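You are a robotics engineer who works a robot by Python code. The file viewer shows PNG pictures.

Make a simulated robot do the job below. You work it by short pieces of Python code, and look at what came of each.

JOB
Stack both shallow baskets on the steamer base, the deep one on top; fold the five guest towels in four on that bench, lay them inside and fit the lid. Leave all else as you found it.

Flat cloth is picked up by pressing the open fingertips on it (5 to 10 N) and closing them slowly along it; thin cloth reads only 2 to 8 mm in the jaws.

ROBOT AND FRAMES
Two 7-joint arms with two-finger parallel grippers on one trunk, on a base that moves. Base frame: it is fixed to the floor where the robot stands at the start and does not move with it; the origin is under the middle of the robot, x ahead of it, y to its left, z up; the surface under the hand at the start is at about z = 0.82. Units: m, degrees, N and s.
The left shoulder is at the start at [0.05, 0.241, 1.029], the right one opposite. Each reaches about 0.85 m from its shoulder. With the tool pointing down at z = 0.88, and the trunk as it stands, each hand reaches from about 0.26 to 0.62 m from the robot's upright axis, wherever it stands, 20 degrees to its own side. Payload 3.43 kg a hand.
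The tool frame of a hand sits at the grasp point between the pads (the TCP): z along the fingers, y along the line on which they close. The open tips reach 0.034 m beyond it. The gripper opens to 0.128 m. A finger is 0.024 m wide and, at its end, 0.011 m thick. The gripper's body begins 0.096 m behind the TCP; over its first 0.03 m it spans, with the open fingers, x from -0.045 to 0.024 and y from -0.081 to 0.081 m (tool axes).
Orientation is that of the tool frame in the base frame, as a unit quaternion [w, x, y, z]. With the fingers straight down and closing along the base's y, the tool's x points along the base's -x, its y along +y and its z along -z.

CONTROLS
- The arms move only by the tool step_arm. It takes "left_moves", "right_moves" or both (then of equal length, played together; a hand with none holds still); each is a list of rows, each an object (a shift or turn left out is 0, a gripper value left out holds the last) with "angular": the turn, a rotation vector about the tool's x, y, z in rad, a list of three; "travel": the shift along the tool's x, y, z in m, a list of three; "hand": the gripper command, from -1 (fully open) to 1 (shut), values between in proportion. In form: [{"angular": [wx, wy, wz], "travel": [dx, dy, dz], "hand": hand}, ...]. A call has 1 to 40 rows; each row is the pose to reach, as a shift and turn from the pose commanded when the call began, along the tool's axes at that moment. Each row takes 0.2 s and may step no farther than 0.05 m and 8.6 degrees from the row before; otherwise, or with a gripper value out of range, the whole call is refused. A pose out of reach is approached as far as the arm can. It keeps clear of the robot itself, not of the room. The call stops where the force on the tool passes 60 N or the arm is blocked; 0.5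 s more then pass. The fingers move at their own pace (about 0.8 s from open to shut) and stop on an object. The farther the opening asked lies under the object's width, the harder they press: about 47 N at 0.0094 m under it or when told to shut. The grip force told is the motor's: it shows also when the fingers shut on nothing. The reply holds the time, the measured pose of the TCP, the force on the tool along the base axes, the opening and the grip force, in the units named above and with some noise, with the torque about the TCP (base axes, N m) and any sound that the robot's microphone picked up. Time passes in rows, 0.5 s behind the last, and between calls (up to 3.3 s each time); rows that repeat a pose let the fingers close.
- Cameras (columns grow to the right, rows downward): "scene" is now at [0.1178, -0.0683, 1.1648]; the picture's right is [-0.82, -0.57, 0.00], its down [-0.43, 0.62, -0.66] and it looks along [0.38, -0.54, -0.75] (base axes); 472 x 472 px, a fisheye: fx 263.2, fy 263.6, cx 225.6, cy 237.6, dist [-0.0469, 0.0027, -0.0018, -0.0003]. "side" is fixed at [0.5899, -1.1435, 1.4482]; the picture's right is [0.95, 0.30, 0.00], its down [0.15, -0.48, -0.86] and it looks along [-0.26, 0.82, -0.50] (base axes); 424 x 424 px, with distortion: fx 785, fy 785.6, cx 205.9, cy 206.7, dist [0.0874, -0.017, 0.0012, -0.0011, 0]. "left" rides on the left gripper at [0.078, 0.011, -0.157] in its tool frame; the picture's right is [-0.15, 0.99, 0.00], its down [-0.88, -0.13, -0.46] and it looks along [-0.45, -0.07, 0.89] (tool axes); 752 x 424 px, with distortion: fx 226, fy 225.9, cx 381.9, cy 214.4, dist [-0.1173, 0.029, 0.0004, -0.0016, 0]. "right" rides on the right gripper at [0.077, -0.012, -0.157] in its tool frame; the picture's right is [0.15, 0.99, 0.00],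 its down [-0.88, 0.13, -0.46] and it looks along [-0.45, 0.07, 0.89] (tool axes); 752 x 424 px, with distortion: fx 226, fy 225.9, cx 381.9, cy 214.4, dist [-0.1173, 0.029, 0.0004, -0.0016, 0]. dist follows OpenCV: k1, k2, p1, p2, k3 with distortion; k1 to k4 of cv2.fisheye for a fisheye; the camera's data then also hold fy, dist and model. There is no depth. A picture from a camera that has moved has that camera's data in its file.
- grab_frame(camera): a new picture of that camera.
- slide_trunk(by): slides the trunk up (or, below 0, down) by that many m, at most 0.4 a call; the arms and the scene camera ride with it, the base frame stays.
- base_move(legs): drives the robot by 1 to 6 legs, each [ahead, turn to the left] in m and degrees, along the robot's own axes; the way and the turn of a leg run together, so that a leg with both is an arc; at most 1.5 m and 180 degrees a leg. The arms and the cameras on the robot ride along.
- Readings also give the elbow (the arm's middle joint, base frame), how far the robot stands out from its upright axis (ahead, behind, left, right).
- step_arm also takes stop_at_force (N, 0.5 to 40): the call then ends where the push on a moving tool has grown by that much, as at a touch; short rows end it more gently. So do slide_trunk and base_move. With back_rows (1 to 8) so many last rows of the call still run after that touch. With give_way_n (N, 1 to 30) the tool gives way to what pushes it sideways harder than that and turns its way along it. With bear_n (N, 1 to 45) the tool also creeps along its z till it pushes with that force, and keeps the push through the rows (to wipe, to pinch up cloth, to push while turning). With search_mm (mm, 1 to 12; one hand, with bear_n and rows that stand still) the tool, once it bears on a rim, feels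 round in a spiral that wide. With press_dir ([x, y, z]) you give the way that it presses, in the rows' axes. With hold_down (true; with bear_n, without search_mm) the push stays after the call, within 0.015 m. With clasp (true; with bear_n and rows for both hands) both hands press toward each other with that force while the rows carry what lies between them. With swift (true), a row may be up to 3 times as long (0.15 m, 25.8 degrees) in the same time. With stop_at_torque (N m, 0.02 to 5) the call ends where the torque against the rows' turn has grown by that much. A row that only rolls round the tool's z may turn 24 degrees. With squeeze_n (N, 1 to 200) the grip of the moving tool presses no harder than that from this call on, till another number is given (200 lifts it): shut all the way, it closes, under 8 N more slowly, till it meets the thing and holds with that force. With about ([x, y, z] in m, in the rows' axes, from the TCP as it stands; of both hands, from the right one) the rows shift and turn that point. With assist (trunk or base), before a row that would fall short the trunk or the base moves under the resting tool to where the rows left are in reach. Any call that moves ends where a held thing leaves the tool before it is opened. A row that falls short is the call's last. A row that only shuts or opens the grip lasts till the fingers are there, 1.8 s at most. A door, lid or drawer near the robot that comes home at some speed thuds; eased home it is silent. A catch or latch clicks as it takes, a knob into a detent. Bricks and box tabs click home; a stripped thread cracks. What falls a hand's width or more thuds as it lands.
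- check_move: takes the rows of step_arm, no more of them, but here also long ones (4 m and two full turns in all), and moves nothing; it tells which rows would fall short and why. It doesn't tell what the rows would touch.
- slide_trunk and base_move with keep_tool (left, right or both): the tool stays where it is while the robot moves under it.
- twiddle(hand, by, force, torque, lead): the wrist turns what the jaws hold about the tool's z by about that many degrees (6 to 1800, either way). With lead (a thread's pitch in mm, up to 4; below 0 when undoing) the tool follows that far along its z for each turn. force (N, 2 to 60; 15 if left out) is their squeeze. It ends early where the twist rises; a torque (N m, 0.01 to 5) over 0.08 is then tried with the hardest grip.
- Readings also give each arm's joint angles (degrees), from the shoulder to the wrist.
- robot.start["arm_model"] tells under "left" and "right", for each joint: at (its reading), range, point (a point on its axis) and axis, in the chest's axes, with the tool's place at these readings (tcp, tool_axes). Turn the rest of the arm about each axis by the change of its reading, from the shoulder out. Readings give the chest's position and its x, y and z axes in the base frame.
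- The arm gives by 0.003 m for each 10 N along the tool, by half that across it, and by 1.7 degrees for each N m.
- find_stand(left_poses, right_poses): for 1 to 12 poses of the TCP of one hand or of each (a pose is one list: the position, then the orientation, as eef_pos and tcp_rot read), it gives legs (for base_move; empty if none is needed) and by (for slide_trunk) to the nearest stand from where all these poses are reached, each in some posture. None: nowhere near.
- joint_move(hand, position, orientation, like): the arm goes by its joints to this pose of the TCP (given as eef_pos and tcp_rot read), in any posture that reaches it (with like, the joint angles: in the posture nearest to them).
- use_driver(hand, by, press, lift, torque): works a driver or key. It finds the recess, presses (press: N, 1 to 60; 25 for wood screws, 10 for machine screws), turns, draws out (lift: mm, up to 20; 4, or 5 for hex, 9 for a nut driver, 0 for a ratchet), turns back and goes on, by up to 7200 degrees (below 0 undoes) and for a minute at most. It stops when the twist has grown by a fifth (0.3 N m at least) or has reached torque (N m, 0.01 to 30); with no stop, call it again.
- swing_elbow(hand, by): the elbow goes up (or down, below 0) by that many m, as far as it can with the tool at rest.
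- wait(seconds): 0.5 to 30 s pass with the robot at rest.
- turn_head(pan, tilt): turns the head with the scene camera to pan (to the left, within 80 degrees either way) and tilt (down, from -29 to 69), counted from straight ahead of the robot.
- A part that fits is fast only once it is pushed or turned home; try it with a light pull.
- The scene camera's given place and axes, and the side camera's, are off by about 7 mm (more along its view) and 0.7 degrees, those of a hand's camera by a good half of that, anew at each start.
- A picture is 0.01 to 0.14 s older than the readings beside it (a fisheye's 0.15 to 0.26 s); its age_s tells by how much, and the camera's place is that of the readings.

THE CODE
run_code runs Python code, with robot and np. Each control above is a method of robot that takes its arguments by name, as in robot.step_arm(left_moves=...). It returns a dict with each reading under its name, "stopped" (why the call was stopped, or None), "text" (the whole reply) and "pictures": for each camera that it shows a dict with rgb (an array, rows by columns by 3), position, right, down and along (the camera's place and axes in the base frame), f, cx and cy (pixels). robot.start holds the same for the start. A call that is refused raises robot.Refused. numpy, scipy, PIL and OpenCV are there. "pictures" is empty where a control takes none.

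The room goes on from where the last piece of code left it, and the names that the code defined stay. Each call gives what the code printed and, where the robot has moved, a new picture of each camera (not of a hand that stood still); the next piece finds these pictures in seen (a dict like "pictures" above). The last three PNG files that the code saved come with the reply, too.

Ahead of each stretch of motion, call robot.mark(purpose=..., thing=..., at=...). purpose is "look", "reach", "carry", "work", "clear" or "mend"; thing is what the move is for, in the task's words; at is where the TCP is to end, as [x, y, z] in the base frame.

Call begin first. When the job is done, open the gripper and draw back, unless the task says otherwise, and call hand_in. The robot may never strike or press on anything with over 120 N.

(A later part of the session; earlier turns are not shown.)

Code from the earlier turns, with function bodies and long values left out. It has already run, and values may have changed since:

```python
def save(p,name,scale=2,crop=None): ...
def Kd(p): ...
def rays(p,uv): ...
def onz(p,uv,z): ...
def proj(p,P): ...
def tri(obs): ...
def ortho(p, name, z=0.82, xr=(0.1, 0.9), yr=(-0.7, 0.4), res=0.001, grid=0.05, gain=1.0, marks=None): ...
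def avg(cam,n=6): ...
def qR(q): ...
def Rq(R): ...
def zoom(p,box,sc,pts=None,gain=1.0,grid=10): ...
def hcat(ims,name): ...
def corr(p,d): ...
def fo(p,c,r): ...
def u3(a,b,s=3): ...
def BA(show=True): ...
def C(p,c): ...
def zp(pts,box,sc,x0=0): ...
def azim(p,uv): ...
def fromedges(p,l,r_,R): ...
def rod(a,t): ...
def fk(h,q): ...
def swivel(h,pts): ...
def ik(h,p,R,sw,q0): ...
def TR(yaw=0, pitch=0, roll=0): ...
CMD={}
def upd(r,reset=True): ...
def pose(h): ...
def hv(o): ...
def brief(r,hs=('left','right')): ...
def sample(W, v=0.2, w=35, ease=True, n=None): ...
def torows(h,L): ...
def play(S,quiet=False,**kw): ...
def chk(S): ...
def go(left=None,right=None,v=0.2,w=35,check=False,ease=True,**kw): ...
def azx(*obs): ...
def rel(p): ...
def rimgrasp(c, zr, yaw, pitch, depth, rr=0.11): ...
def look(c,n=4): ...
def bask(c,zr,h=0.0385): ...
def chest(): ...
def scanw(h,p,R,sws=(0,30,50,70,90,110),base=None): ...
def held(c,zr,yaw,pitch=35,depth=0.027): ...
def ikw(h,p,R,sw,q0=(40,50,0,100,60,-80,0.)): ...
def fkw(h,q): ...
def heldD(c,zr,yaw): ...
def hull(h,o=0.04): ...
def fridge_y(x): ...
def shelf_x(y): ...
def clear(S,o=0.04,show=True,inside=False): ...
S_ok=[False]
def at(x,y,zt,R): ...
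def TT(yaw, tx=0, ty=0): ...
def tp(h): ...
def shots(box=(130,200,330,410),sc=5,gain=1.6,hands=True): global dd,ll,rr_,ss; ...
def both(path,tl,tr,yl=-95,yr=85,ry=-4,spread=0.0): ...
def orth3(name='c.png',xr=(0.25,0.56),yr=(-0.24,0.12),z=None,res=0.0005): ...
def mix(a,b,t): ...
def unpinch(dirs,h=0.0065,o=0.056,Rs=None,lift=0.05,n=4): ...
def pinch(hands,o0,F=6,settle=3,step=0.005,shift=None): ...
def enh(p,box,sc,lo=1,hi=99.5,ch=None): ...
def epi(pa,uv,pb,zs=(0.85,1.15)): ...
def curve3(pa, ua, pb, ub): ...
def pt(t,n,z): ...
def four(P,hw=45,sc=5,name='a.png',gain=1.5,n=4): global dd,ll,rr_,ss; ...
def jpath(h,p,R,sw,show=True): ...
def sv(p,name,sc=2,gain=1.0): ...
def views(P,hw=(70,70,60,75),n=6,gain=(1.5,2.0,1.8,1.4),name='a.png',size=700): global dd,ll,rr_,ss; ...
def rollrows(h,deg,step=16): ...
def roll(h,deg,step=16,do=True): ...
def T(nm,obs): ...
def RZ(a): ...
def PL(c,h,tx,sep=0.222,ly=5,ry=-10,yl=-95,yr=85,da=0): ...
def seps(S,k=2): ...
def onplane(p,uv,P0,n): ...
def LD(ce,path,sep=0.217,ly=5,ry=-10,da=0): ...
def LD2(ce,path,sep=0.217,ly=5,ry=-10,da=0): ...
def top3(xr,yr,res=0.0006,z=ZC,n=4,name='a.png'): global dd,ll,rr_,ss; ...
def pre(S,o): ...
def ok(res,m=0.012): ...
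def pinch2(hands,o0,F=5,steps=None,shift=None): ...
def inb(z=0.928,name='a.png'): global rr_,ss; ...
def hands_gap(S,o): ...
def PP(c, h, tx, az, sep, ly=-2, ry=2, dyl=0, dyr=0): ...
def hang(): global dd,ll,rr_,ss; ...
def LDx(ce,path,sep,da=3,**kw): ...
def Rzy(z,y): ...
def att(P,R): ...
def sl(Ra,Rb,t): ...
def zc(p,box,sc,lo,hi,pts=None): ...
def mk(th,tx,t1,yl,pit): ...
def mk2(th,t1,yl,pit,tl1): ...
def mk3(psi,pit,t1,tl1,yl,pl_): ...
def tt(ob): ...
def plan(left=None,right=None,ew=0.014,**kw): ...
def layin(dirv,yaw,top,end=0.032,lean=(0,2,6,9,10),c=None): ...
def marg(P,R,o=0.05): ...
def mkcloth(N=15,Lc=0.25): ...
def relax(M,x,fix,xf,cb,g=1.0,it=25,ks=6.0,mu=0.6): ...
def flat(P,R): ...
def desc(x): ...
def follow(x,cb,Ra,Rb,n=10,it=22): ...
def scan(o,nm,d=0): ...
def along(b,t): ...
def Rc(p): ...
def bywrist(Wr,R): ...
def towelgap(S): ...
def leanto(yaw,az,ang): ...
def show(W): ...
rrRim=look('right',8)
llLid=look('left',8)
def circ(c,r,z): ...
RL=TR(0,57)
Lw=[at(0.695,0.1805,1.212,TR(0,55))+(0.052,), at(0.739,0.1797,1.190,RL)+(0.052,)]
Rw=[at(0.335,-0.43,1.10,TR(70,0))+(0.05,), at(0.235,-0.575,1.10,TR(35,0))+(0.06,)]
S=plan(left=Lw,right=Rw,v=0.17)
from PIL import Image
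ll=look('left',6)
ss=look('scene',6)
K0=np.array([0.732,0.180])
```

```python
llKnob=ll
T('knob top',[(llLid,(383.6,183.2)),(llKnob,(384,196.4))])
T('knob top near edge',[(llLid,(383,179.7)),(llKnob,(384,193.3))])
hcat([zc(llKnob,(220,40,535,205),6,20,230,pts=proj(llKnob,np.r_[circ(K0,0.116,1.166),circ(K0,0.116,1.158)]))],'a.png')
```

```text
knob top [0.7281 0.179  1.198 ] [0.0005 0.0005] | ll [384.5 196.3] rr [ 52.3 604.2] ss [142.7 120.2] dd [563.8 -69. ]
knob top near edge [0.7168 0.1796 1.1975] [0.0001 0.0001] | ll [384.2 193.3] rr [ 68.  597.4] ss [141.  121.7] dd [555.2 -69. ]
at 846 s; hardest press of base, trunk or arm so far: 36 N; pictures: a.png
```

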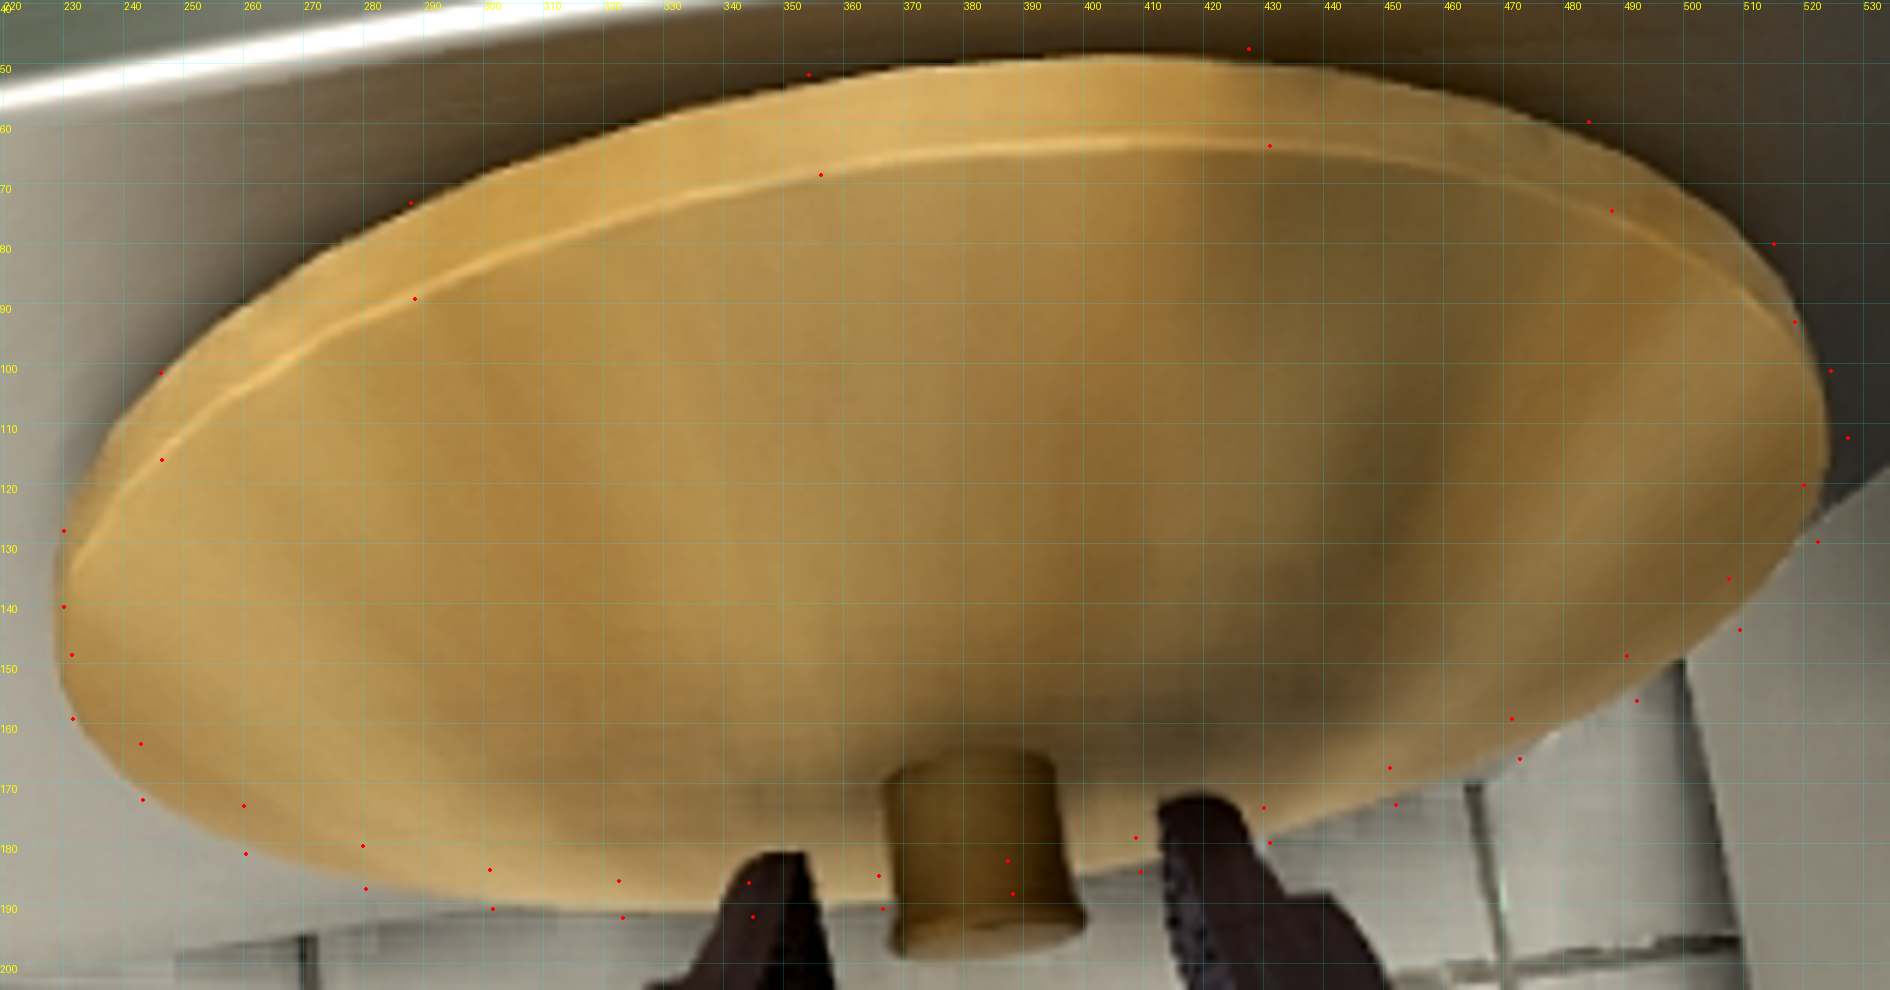

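```python
from scipy.optimize import least_squares
thf=np.linspace(0,2*np.pi,1441)
def cdist(p,uvs,c,r,nrm=(0,0)):
    n=np.array([nrm[0],nrm[1],1.]); n/=np.linalg.norm(n); e1=np.cross([0,1,0],n); e1/=np.linalg.norm(e1); e2=np.cross(n,e1)
    P=np.array(c)+r*(np.outer(np.cos(thf),e1)+np.outer(np.sin(thf),e2))
    q=proj(p,P); out=[]
    for uv in uvs:
        d=np.linalg.norm(q-uv,axis=1); i=min(d.argmin(),len(q)-2); t=q[i+1]-q[i]; t/=np.linalg.norm(t)
        out.append(t[0]*(uv[1]-q[i,1])-t[1]*(uv[0]-q[i,0]))
    return np.array(out)
E1=np.array([(232,134),(240,121),(257,106),(275,94.5),(300,83.5),(335,72),(370,66),(410,63.2),(445,65.3),(478,72),(503,84),(518,95),(240,169),(270,184),(300,190),(330,191.5),(400,185),(440,176.5),(470,165.5),(500,149),(520,128),(524,112),(229,145)],float)
E0=np.array([(300,133.5),(320,119),(340,110.5),(360,105.5),(380,103),(400,102.2),(420,104),(440,109.5),(460,121),(467.5,138),(460,156),(445,168),(400,186),(365,189.7),(330,187),(310,179),(297,168),(291,152)],float)
f=lambda x: np.r_[cdist(llKnob,E1,x[:3],x[3]),cdist(llLid,E0,x[:3],x[3])]
o=least_squares(f,[0.732,0.18,1.166,0.116],diff_step=1e-4); print(o.x.round(4), np.abs(o.fun).max().round(2), o.fun.std().round(2))
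LidTop=o.x.copy()
B1=np.array([(250,97.5),(273,82),(300,68.5),(330,58.7),(370,50.5),(405,48.5),(440,50.7),(470,57),(497,69),(510,79)],float)
B0=np.array([(310,119),(330,108),(350,101),(370,97),(393,95.5),(420,98),(440,104),(455,113)],float)
f2=lambda x: np.r_[cdist(llKnob,B1,[o.x[0],o.x[1],x[0]],x[1]),cdist(llLid,B0,[o.x[0],o.x[1],x[0]],x[1])]
o2=least_squares(f2,[1.158,0.116],diff_step=1e-4); print(o2.x.round(4), o2.fun.std().round(2))
f3=lambda x: np.r_[cdist(llKnob,E1,x[:3],x[3],x[4:]),cdist(llLid,E0,x[:3],x[3],x[4:])]
o3=least_squares(f3,list(o.x)+[0.001,0.001],diff_step=1e-3); print(o3.x.round(4), o3.fun.std().round(2))
```

```text
[0.7298 0.1789 1.1654 0.1138] 1.49 0.64
[1.1583 0.1139] 0.65
[ 0.7299  0.1789  1.1652  0.114   0.0022 -0.0005] 0.63
at 846 s; hardest press of base, trunk or arm so far: 36 N; pictures: none, as the robot has not moved
```

```python
p,R=CMD['left'][0],CMD['left'][1]
robot.mark(purpose='reach', thing='lid: grip the knob', at=list(np.round(p,3)))
r=play({'left':[(p,R,0.0)]})
ll=look('left',6); llGrip=ll; pG,RG=pose('left')
print(pG,RG.round(4))
hcat([zc(llGrip,(220,40,535,235),6,20,230,pts=proj(llGrip,circ(LidTop[:2],LidTop[3],LidTop[2])))],'a.png')
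```

```text
t 847.5 stopped: None chest [-0.0446, -0.0898, 1.2283] [-0.0446, -0.0906, 9.0]
  left [0.7109, 0.1795, 1.2083] F [-1.2, 0.8, -0.8] T [-0.14, -0.17, -0.12] open 0.0283 46.6 q [107.6, 21.4, -103.4, 57.2, 75.2, -43.7, 38.9] E [0.235, 0.292, 1.313]
  > left_mean force: [-1.14, 1.15, -0.91]
  > right_mean force: [0.28, 2.18, -0.83]
  > left joints allow a turn about the tool's z of: [210.0, -140.0]
  > hardest press of base, trunk or arm so far: 36 N
  > stops so far: 2
[0.7109 0.1795 1.2083] [[-0.5427 -0.0002  0.8399]
 [ 0.0037  1.      0.0026]
 [-0.8399  0.0045 -0.5427]]
at 848 s; hardest press of base, trunk or arm so far: 36 N; pictures: scene, left, side, a.png
```

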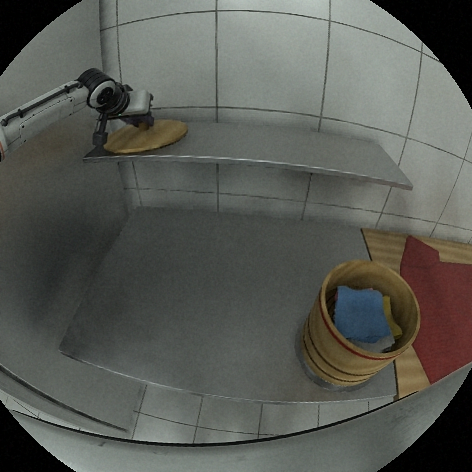

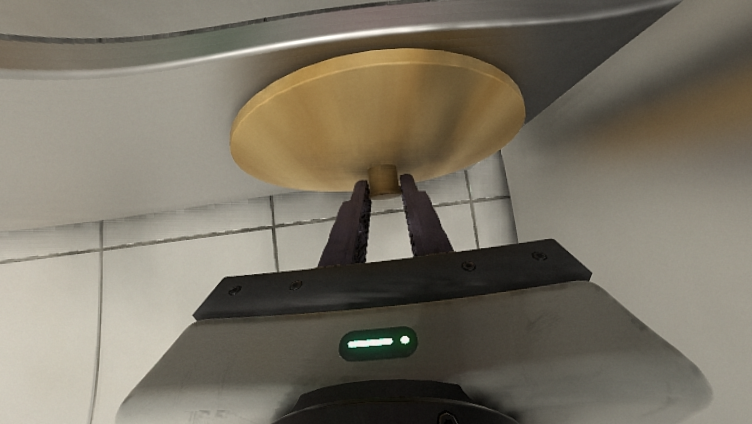

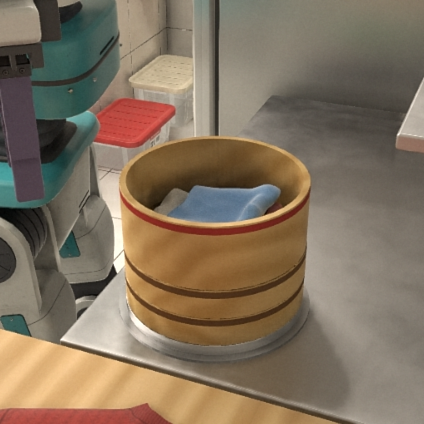

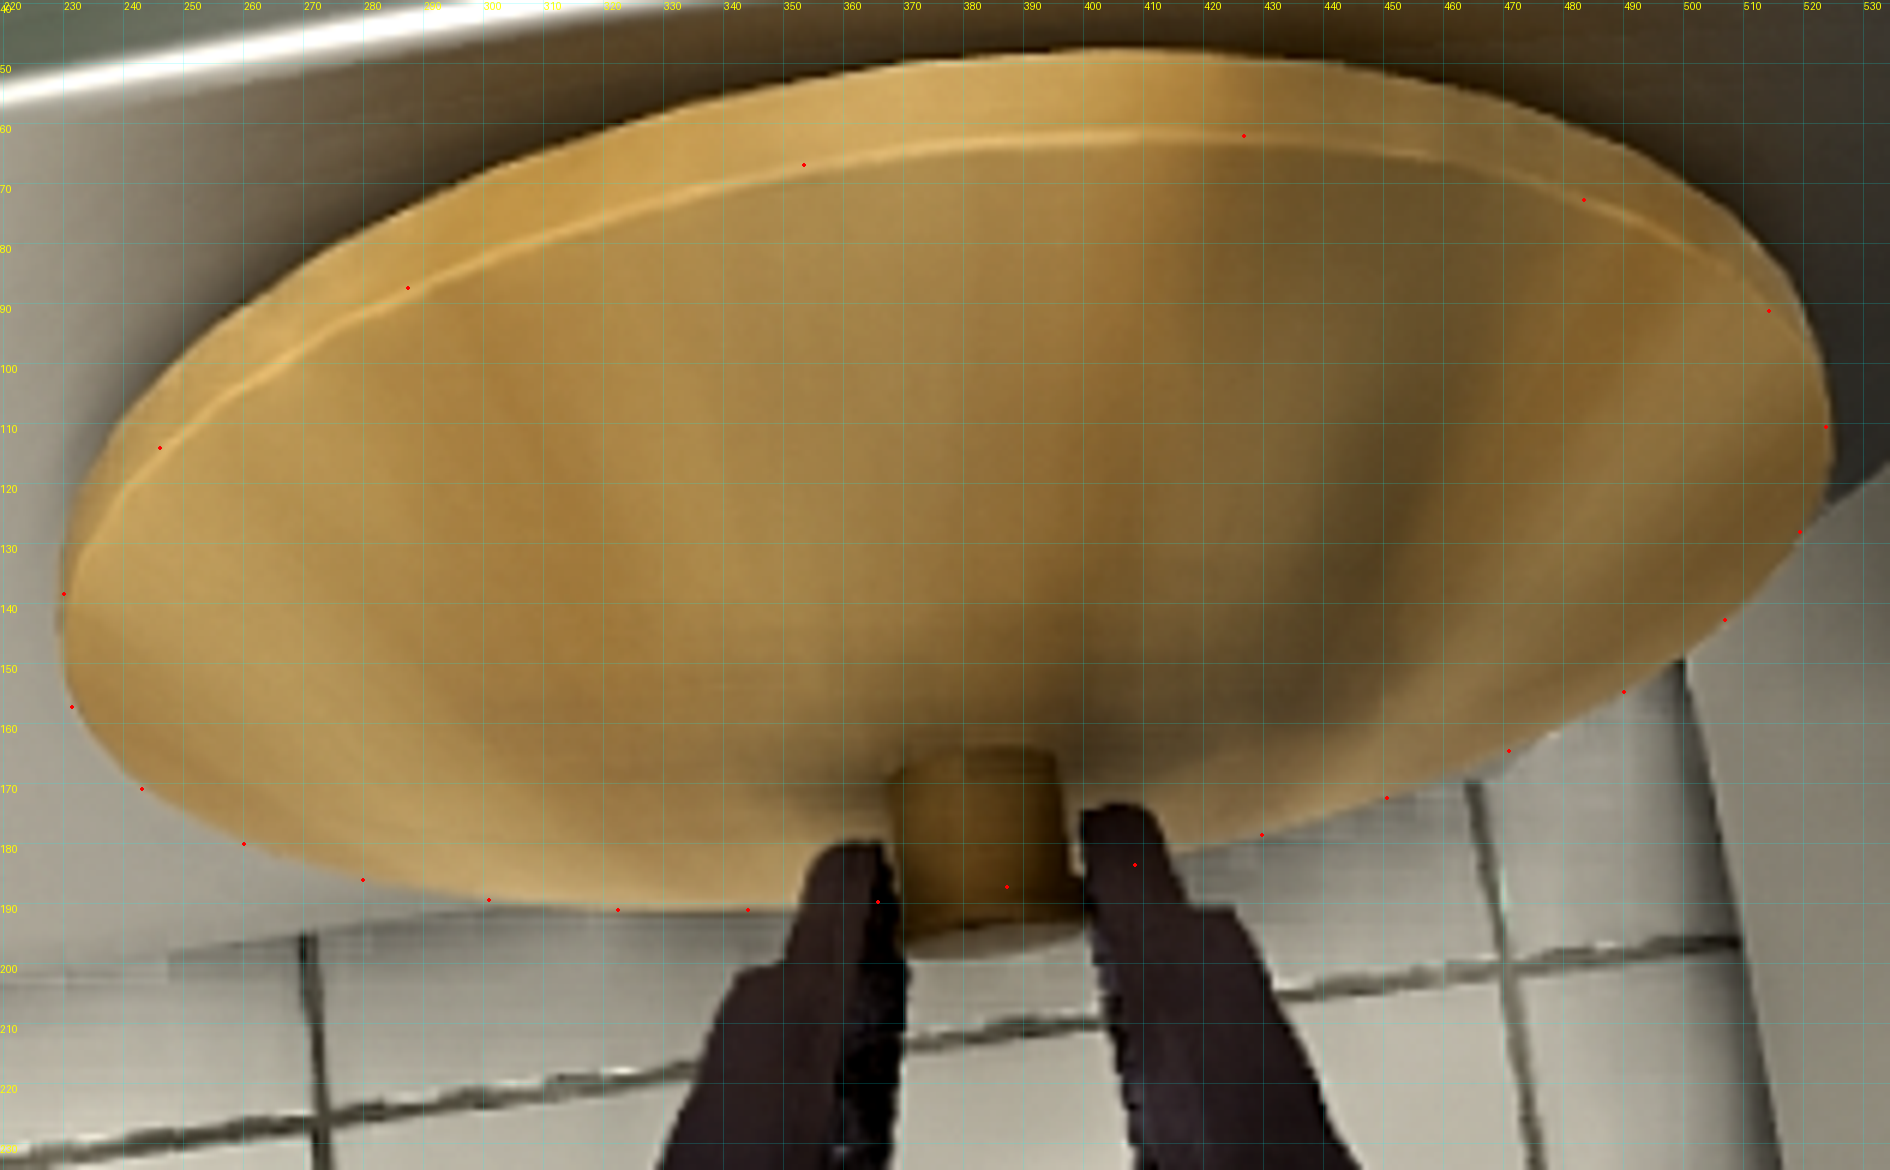

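```python
Lc=np.array([0.7298,0.1795,1.1583]); offL=RG.T@(Lc-pG); print(offL.round(4))
def lidpose(c,az,pitch=57):
    R=TR(az,pitch); return (np.array(c,float)-R@offL,R,0.0)
cR=np.array([0.349,-0.343])
Lw=[lidpose((0.724,0.175,1.184),-1), lidpose((0.65,0.10,1.197),-22), lidpose((0.52,-0.06,1.195),-48), lidpose((0.425,-0.21,1.15),-66), lidpose((0.36,-0.325,1.075),-76), lidpose((cR[0],cR[1],1.032),-77)]
S=plan(left=Lw,v=[0.08,0.2,0.25,0.25,0.2,0.1])
print(S_ok)
for w in S['left']:
    print((w[0]+w[1]@offL).round(3),end=' ')
```

```text
[ 0.0317 -0.0002  0.043 ]
clear: {'l.stack': '0.053@21', 'l.shelf': '0.043@1', 'l.elbowworst': '0.011@8'} hands 0.217@21
check: 21 rows; every row is in reach
ELBOW margin too small (np.float64(0.011156505907208736), 8)
[False]
[0.729 0.179 1.169] [0.725 0.176 1.182] [0.715 0.165 1.189] [0.692 0.143 1.194] [0.663 0.114 1.197] [0.636 0.085 1.197] [0.607 0.051 1.197] [0.575 0.012 1.196] [ 0.544 -0.028  1.196] [ 0.515 -0.067  1.195] [ 0.489 -0.106  1.188] [ 0.464 -0.146  1.176] [ 0.44  -0.185  1.161] [ 0.42  -0.219  1.146] [ 0.401 -0.253  1.129] [ 0.383 -0.285  1.11 ] [ 0.368 -0.311  1.09 ] [ 0.359 -0.327  1.072] [ 0.353 -0.336  1.055] [ 0.349 -0.342  1.039] [ 0.349 -0.343  1.032]
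at 848 s; hardest press of base, trunk or arm so far: 36 N; pictures: scene, side
```

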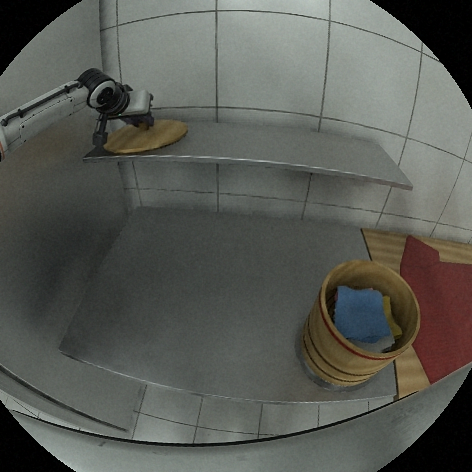

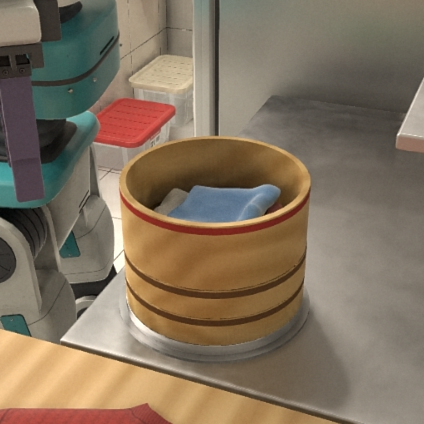

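```python
Lw=[lidpose((0.727,0.17,1.184),-1), lidpose((0.69,0.06,1.197),-15), lidpose((0.59,-0.09,1.197),-38), lidpose((0.475,-0.215,1.185),-58), lidpose((0.38,-0.31,1.11),-72), lidpose((cR[0],cR[1],1.032),-77)]
S=plan(left=Lw,v=[0.08,0.2,0.25,0.25,0.2,0.12])
print(S_ok)
for w in S['left']:
    print((w[0]+w[1]@offL).round(3),end=' ')
print(); print('shelf front edge:',[onz(ss,uv,1.146).round(3).tolist() for uv in [(84,157),(200,157),(300,167),(412,187)]])
```

```text
clear: {'l.stack': '0.053@22', 'l.shelf': '0.043@1'} hands 0.217@22
check: 22 rows; every row is in reach
[np.True_]
[0.729 0.178 1.168] [0.728 0.172 1.181] [0.723 0.157 1.188] [0.713 0.121 1.194] [0.697 0.078 1.197] [0.68  0.04  1.197] [0.657 0.001 1.197] [ 0.629 -0.039  1.197] [ 0.6   -0.077  1.197] [ 0.571 -0.113  1.197] [ 0.538 -0.15   1.194] [ 0.506 -0.184  1.19 ] [ 0.476 -0.214  1.185] [ 0.449 -0.241  1.175] [ 0.424 -0.267  1.157] [ 0.401 -0.29   1.136] [ 0.383 -0.307  1.115] [ 0.372 -0.318  1.096] [ 0.362 -0.329  1.078] [ 0.354 -0.337  1.059] [ 0.35  -0.342  1.041] [ 0.349 -0.343  1.032] 
shelf front edge: [[[0.632, 0.32, 1.146]], [[0.599, 0.011, 1.146]], [[0.575, -0.195, 1.146]], [[0.554, -0.475, 1.146]]]
at 848 s; hardest press of base, trunk or arm so far: 36 N; pictures: scene, side
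```

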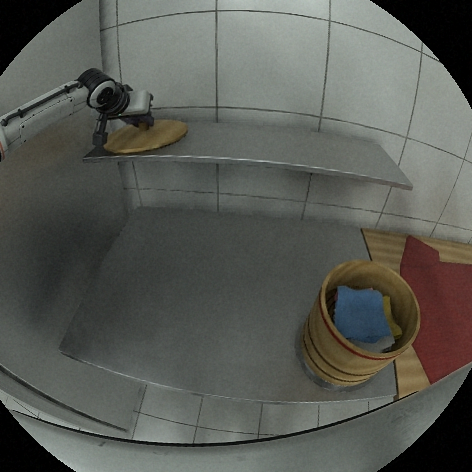

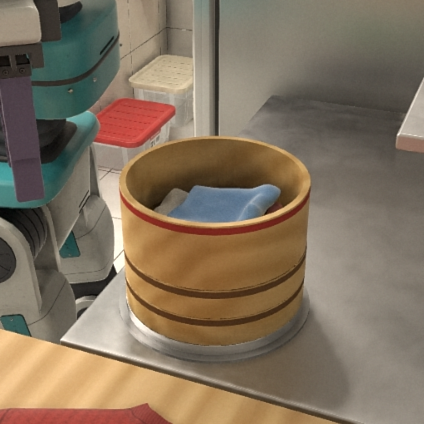

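```python
robot.mark(purpose='carry', thing='lid onto the deep basket', at=list(np.round(lidpose((cR[0],cR[1],1.0),-77)[0],3)))
r=play(S)
ll=look('left',6); ss=look('scene',6); dd=look('side',6); rr_=look('right',6)
p,R=pose('left'); Lnow=p+R@offL; print(Lnow.round(4))
up=R@RG.T@np.array([0,0,1.]); print(up.round(4))
hcat([zc(ll,(220,10,535,235),6,20,230,pts=proj(ll,np.r_[circ(Lnow[:2],0.1138,Lnow[2]+0.0071),circ(cR,0.115,1.0)]))],'a.png')
hcat([zc(dd,(105,85,325,250),5,20,230,pts=proj(dd,np.r_[circ(Lnow[:2],0.1138,Lnow[2]),circ(cR,0.115,1.0)])), zc(ss,(300,230,450,395),5,20,200,pts=proj(ss,np.r_[circ(Lnow[:2],0.1138,Lnow[2]),circ(cR,0.115,1.0)]))],'b.png')
```

```text
! left off by 0.0033 0.3
t 852.3 stopped: None chest [-0.0444, -0.0898, 1.2268] [-0.0446, -0.0906, 9.0]
  left [0.3461, -0.3243, 1.079] F [0.7, 1.8, -2.4] T [-0.05, 0.13, -0.22] open 0.0283 46.5 q [97.2, -3.6, -99.7, 95.4, 71.5, -25.2, 29.4] E [0.278, 0.163, 1.262]
  > left joints allow a turn about the tool's z of: [310.0, -170.0]
  > hardest press of base, trunk or arm so far: 36 N
  > stops so far: 2
[ 0.3502 -0.3425  1.0289]
[ 0.0028 -0.0053  1.    ]
at 852 s; hardest press of base, trunk or arm so far: 36 N; pictures: scene, left, side, a.png, b.png
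```

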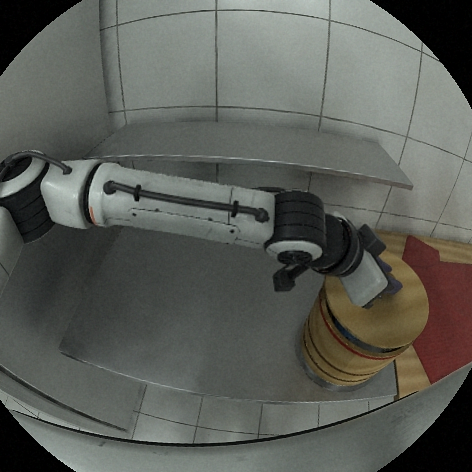

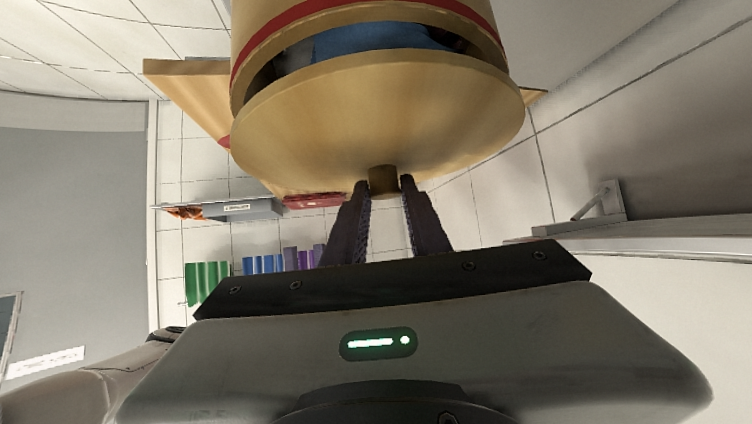

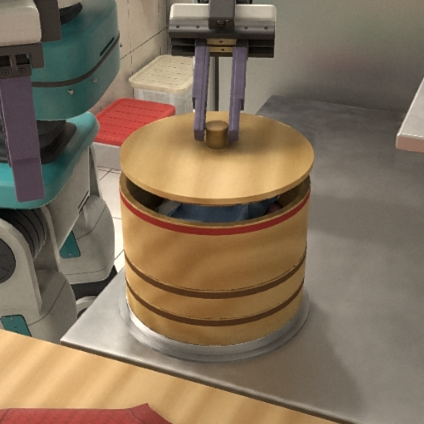

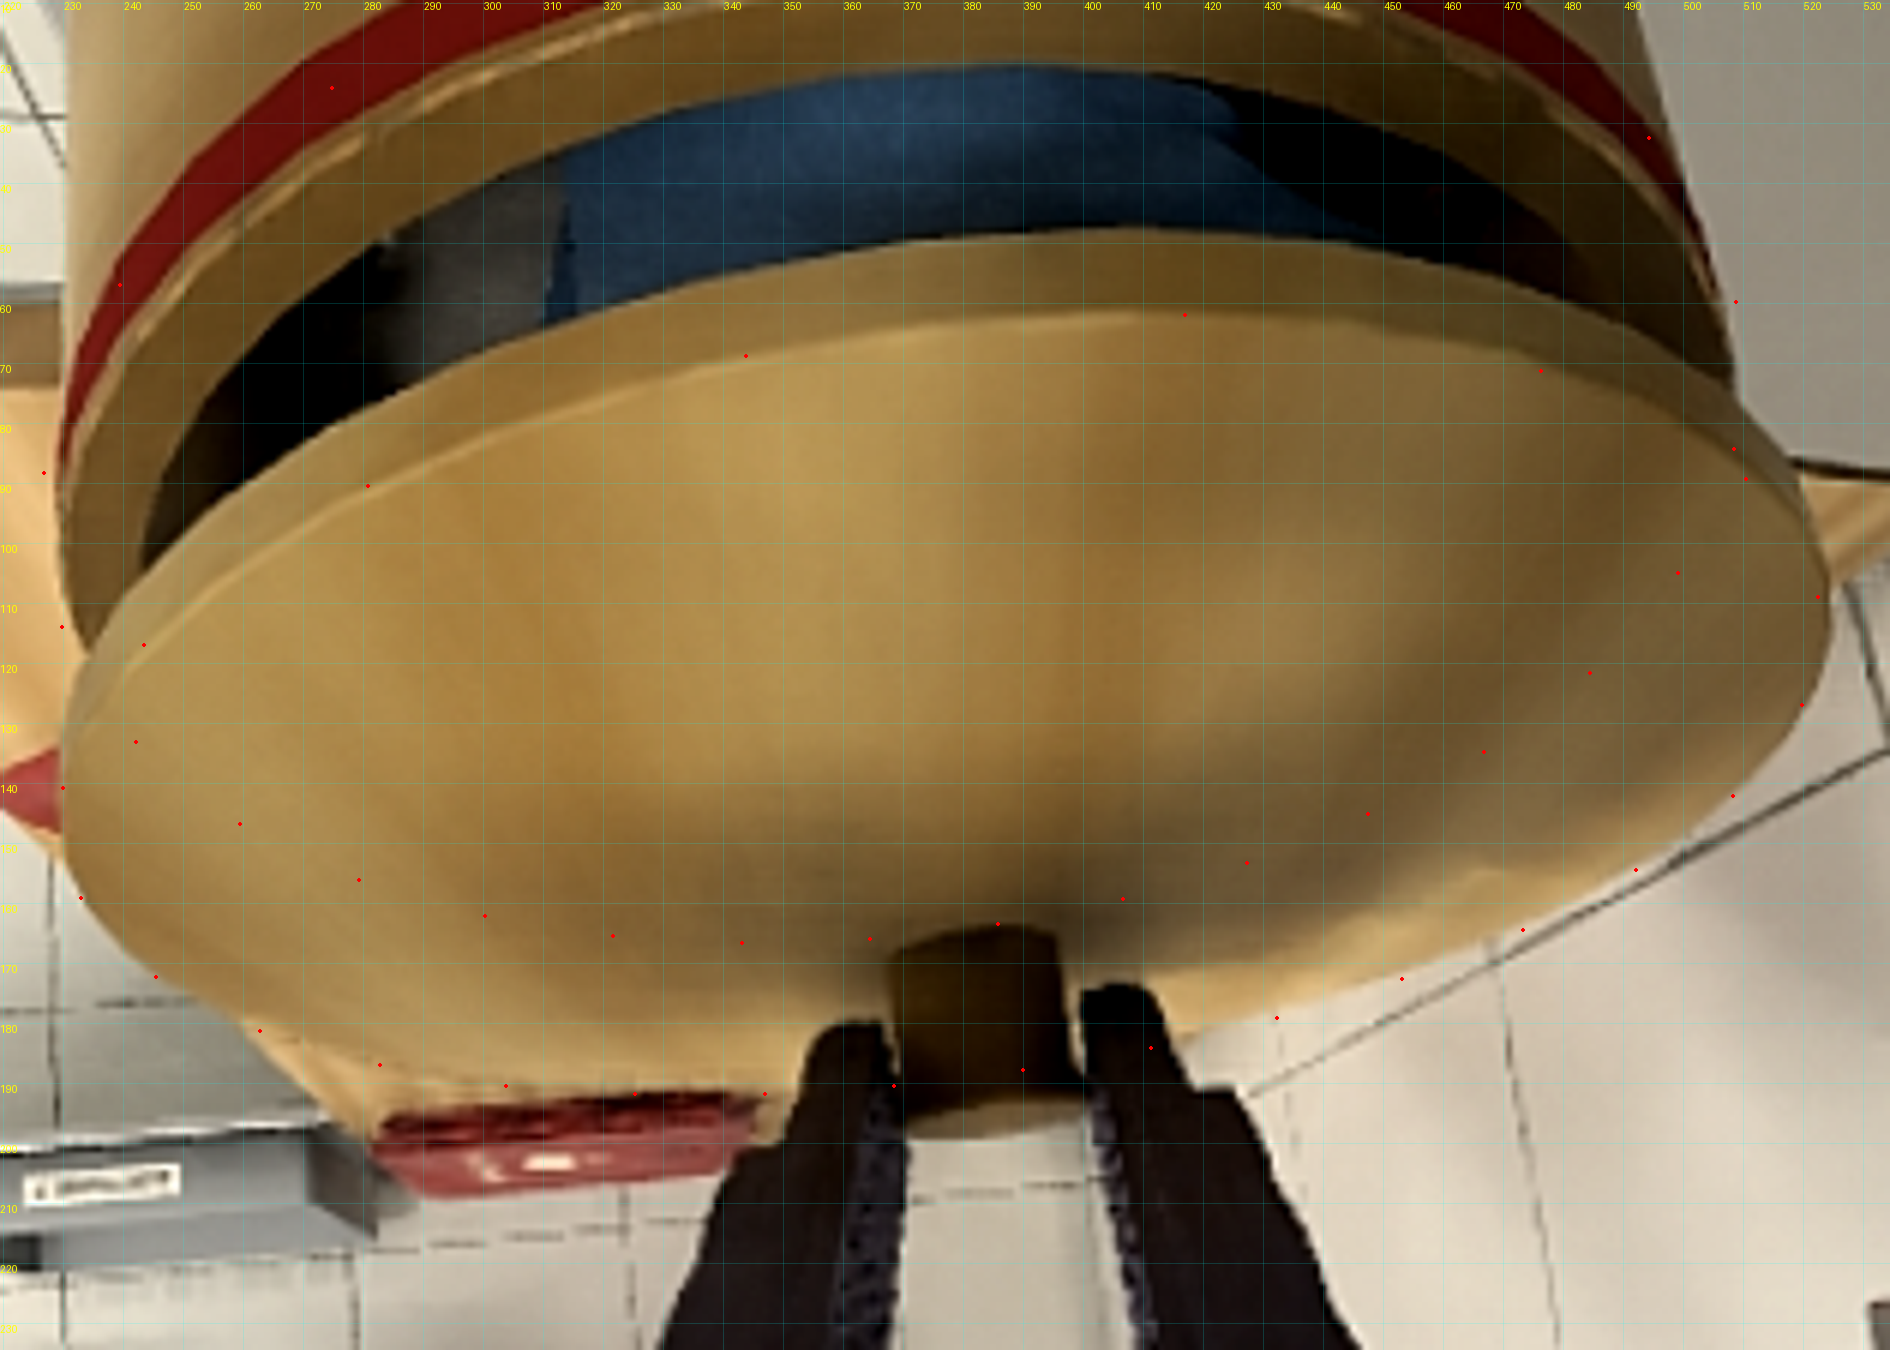

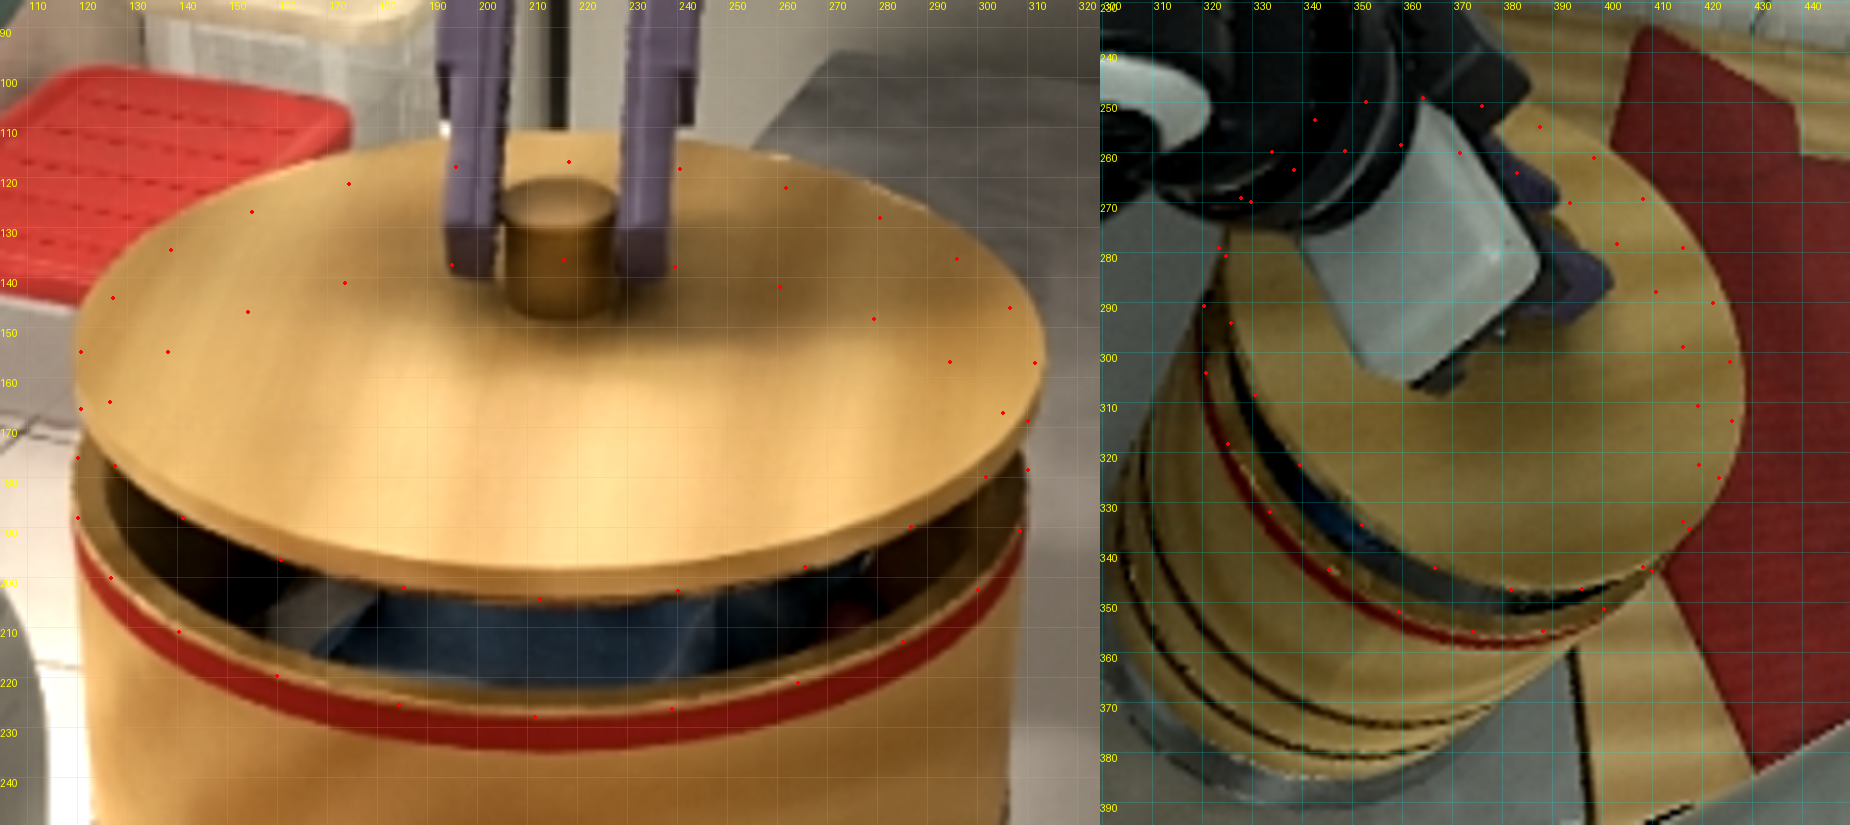

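```python
Ro=np.array([(229.5,100),(233,80),(241,65.5),(255,50),(275,35),(300,23),(325,14),(445,12),(465,20),(485,32.5),(500,48),(507,65)],float)
Ri=np.array([(243,103),(246,88),(255,74.5),(270,60),(283,50),(310,36),(340,25.5),(370,21),(390,20),(420,22.5),(450,30.5),(470,40),(482,50)],float)
for ro in (0.1138,0.115):
    f=lambda x: np.r_[cdist(ll,Ro,x[:3],ro),cdist(ll,Ri,x[:3],x[3])]
    o=least_squares(f,[0.349,-0.343,1.0,0.104],diff_step=1e-4); print('rim, left cam',ro,o.x.round(4),o.fun.std().round(2))
# lid now in the left camera
El=np.array([(232,133),(240,120.5),(257,105.5),(275,93.5),(300,82.5),(335,71),(370,64.5),(410,62),(445,64),(478,71),(503,83),(518,95),(240,167),(500,149),(520,128),(524.5,112),(229.5,145)],float)
o=least_squares(lambda x: cdist(ll,El,x[:3],0.1138,up[:2]),list(Lnow+[0,0,0.007]),diff_step=1e-4); print('lid top edge, left cam',o.x.round(4),o.fun.std().round(2))
hcat([zc(dd,(110,100,220,245),8,20,230),zc(dd,(215,100,325,245),8,20,230)],'a.png')
```

```text
rim, left cam 0.1138 [ 0.3493 -0.3435  1.0039  0.106 ] 0.58
rim, left cam 0.115 [ 0.3496 -0.3455  1.0029  0.1071] 0.58
lid top edge, left cam [ 0.3505 -0.3417  1.036 ] 0.33
at 852 s; hardest press of base, trunk or arm so far: 36 N; pictures: a.png
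```

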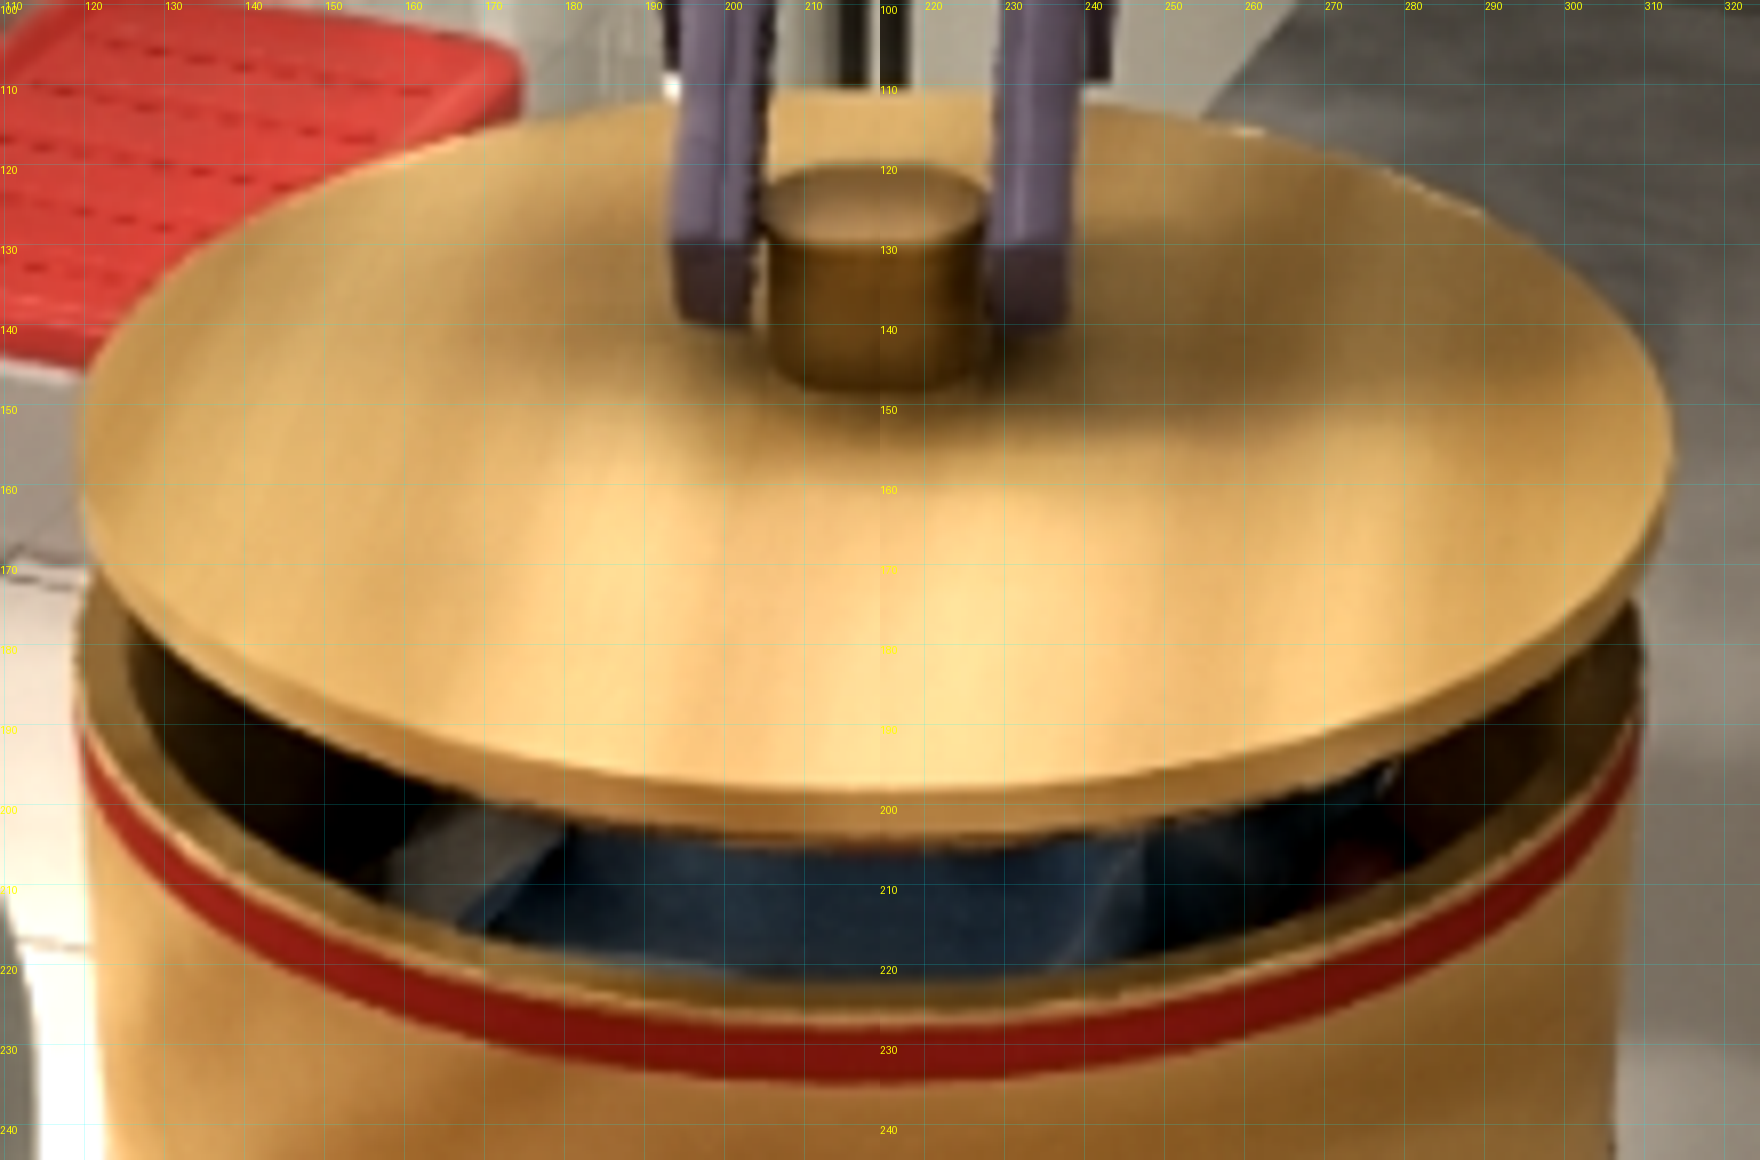

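```python
cC=np.array([0.3475,-0.3447])
Lw=[lidpose((cC[0],cC[1],1.024),-77), lidpose((cC[0],cC[1],0.999),-77)]
S=plan(left=Lw,v=0.025)
print(S_ok,len(S['left']))
if S_ok[0]:
    robot.mark(purpose='carry', thing='lid onto the deep basket', at=list(np.round(lidpose((cC[0],cC[1],1.004),-77)[0],3)))
    r=play(S,stop_at_force=10)
    print(r['text'])
    p,R=pose('left'); Lnow=p+R@offL; print(Lnow.round(4))
    ll=look('left',6); ss=look('scene',6); dd=look('side',6)
    hcat([zc(ll,(220,10,535,235),5,20,230)],'a.png')
    hcat([zc(dd,(105,105,325,250),5,20,230), zc(ss,(300,240,450,395),5,20,200)],'b.png')
```

```text
clear: {'l.stack': '0.020@8'} hands 0.216@2
check: 8 rows; every row is in reach
[np.True_] 8
t 854.5 stopped: stopped in row 8 (left hand): the force on the tool changed by as much as was asked; the commanded pose now lies on the row's line, as far along as the tool got chest [-0.0444, -0.0899, 1.2268] [-0.0446, -0.0906, 9.0]
  left [0.3442, -0.3269, 1.0565] F [1.4, -1.9, -0.1] T [0.03, 0.14, 0.07] open 0.0283 46.4 q [92.7, -3.8, -100.3, 95.4, 64.1, -24.9, 32.6] E [0.279, 0.162, 1.238]
  > left joints allow a turn about the tool's z of: [250.0, -180.0]
  > hardest press of base, trunk or arm so far: 36 N
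  > stops so far: 2
  > stopped in row 8 (left hand): the force on the tool changed by as much as was asked; the commanded pose now lies on the row's line, as far along as the tool got
time_s: 854.5
left_eef_pos: [0.3442, -0.3269, 1.0565]
left_tcp_rot: [0.378, 0.544, 0.686, -0.299]
left_force: [1.4, -1.9, -0.1]
left_ft_torque: [0.03, 0.14, 0.07]
left_opening: 0.0283
left_finger_force: 46.4
left_joint angles: [92.7, -3.8, -100.3, 95.4, 64.1, -24.9, 32.6]
left_elbow: [0.279, 0.162, 1.238]
right_eef_pos: [0.235, -0.5755, 1.1333]
right_tcp_rot: [0.0, -0.302, 0.953, 0.0]
right_force: [0.0, 1.7, -0.2]
right_ft_torque: [-0.16, -0.29, 0.02]
right_opening: 0.0603
right_finger_force: 0.1
right_joint angles: [74.8, 119.6, -52.9, 117.6, 108.3, -107.2, -23.5]
right_elbow: [-0.048, -0.615, 1.275]
left joints allow a turn about the tool's z of: [250.0, -180.0]
trunk travel left (down, up): [-0.398, 0.003]
robot x, y, heading: [-0.0446, -0.0906, 9.0]
stands out: [0.41, 0.28, 0.3, 0.59]
chest position: [-0.0444, -0.0899, 1.2268]
chest axes: [[0.9888, 0.149, -0.0001], [-0.149, 0.9888, 0.0002], [0.0002, -0.0002, 1.0]]
head pan, tilt: [-4.9, 42.0]
hardest press of base, trunk or arm so far: 36 N
stops so far: 2
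stopped in row 8 (left hand): the force on the tool changed by as much as was asked; the commanded pose now lies on the row's line, as far along as the tool got
[ 0.3485 -0.3458  1.0067]
at 855 s; hardest press of base, trunk or arm so far: 36 N; pictures: scene, left, side, a.png, b.png
```

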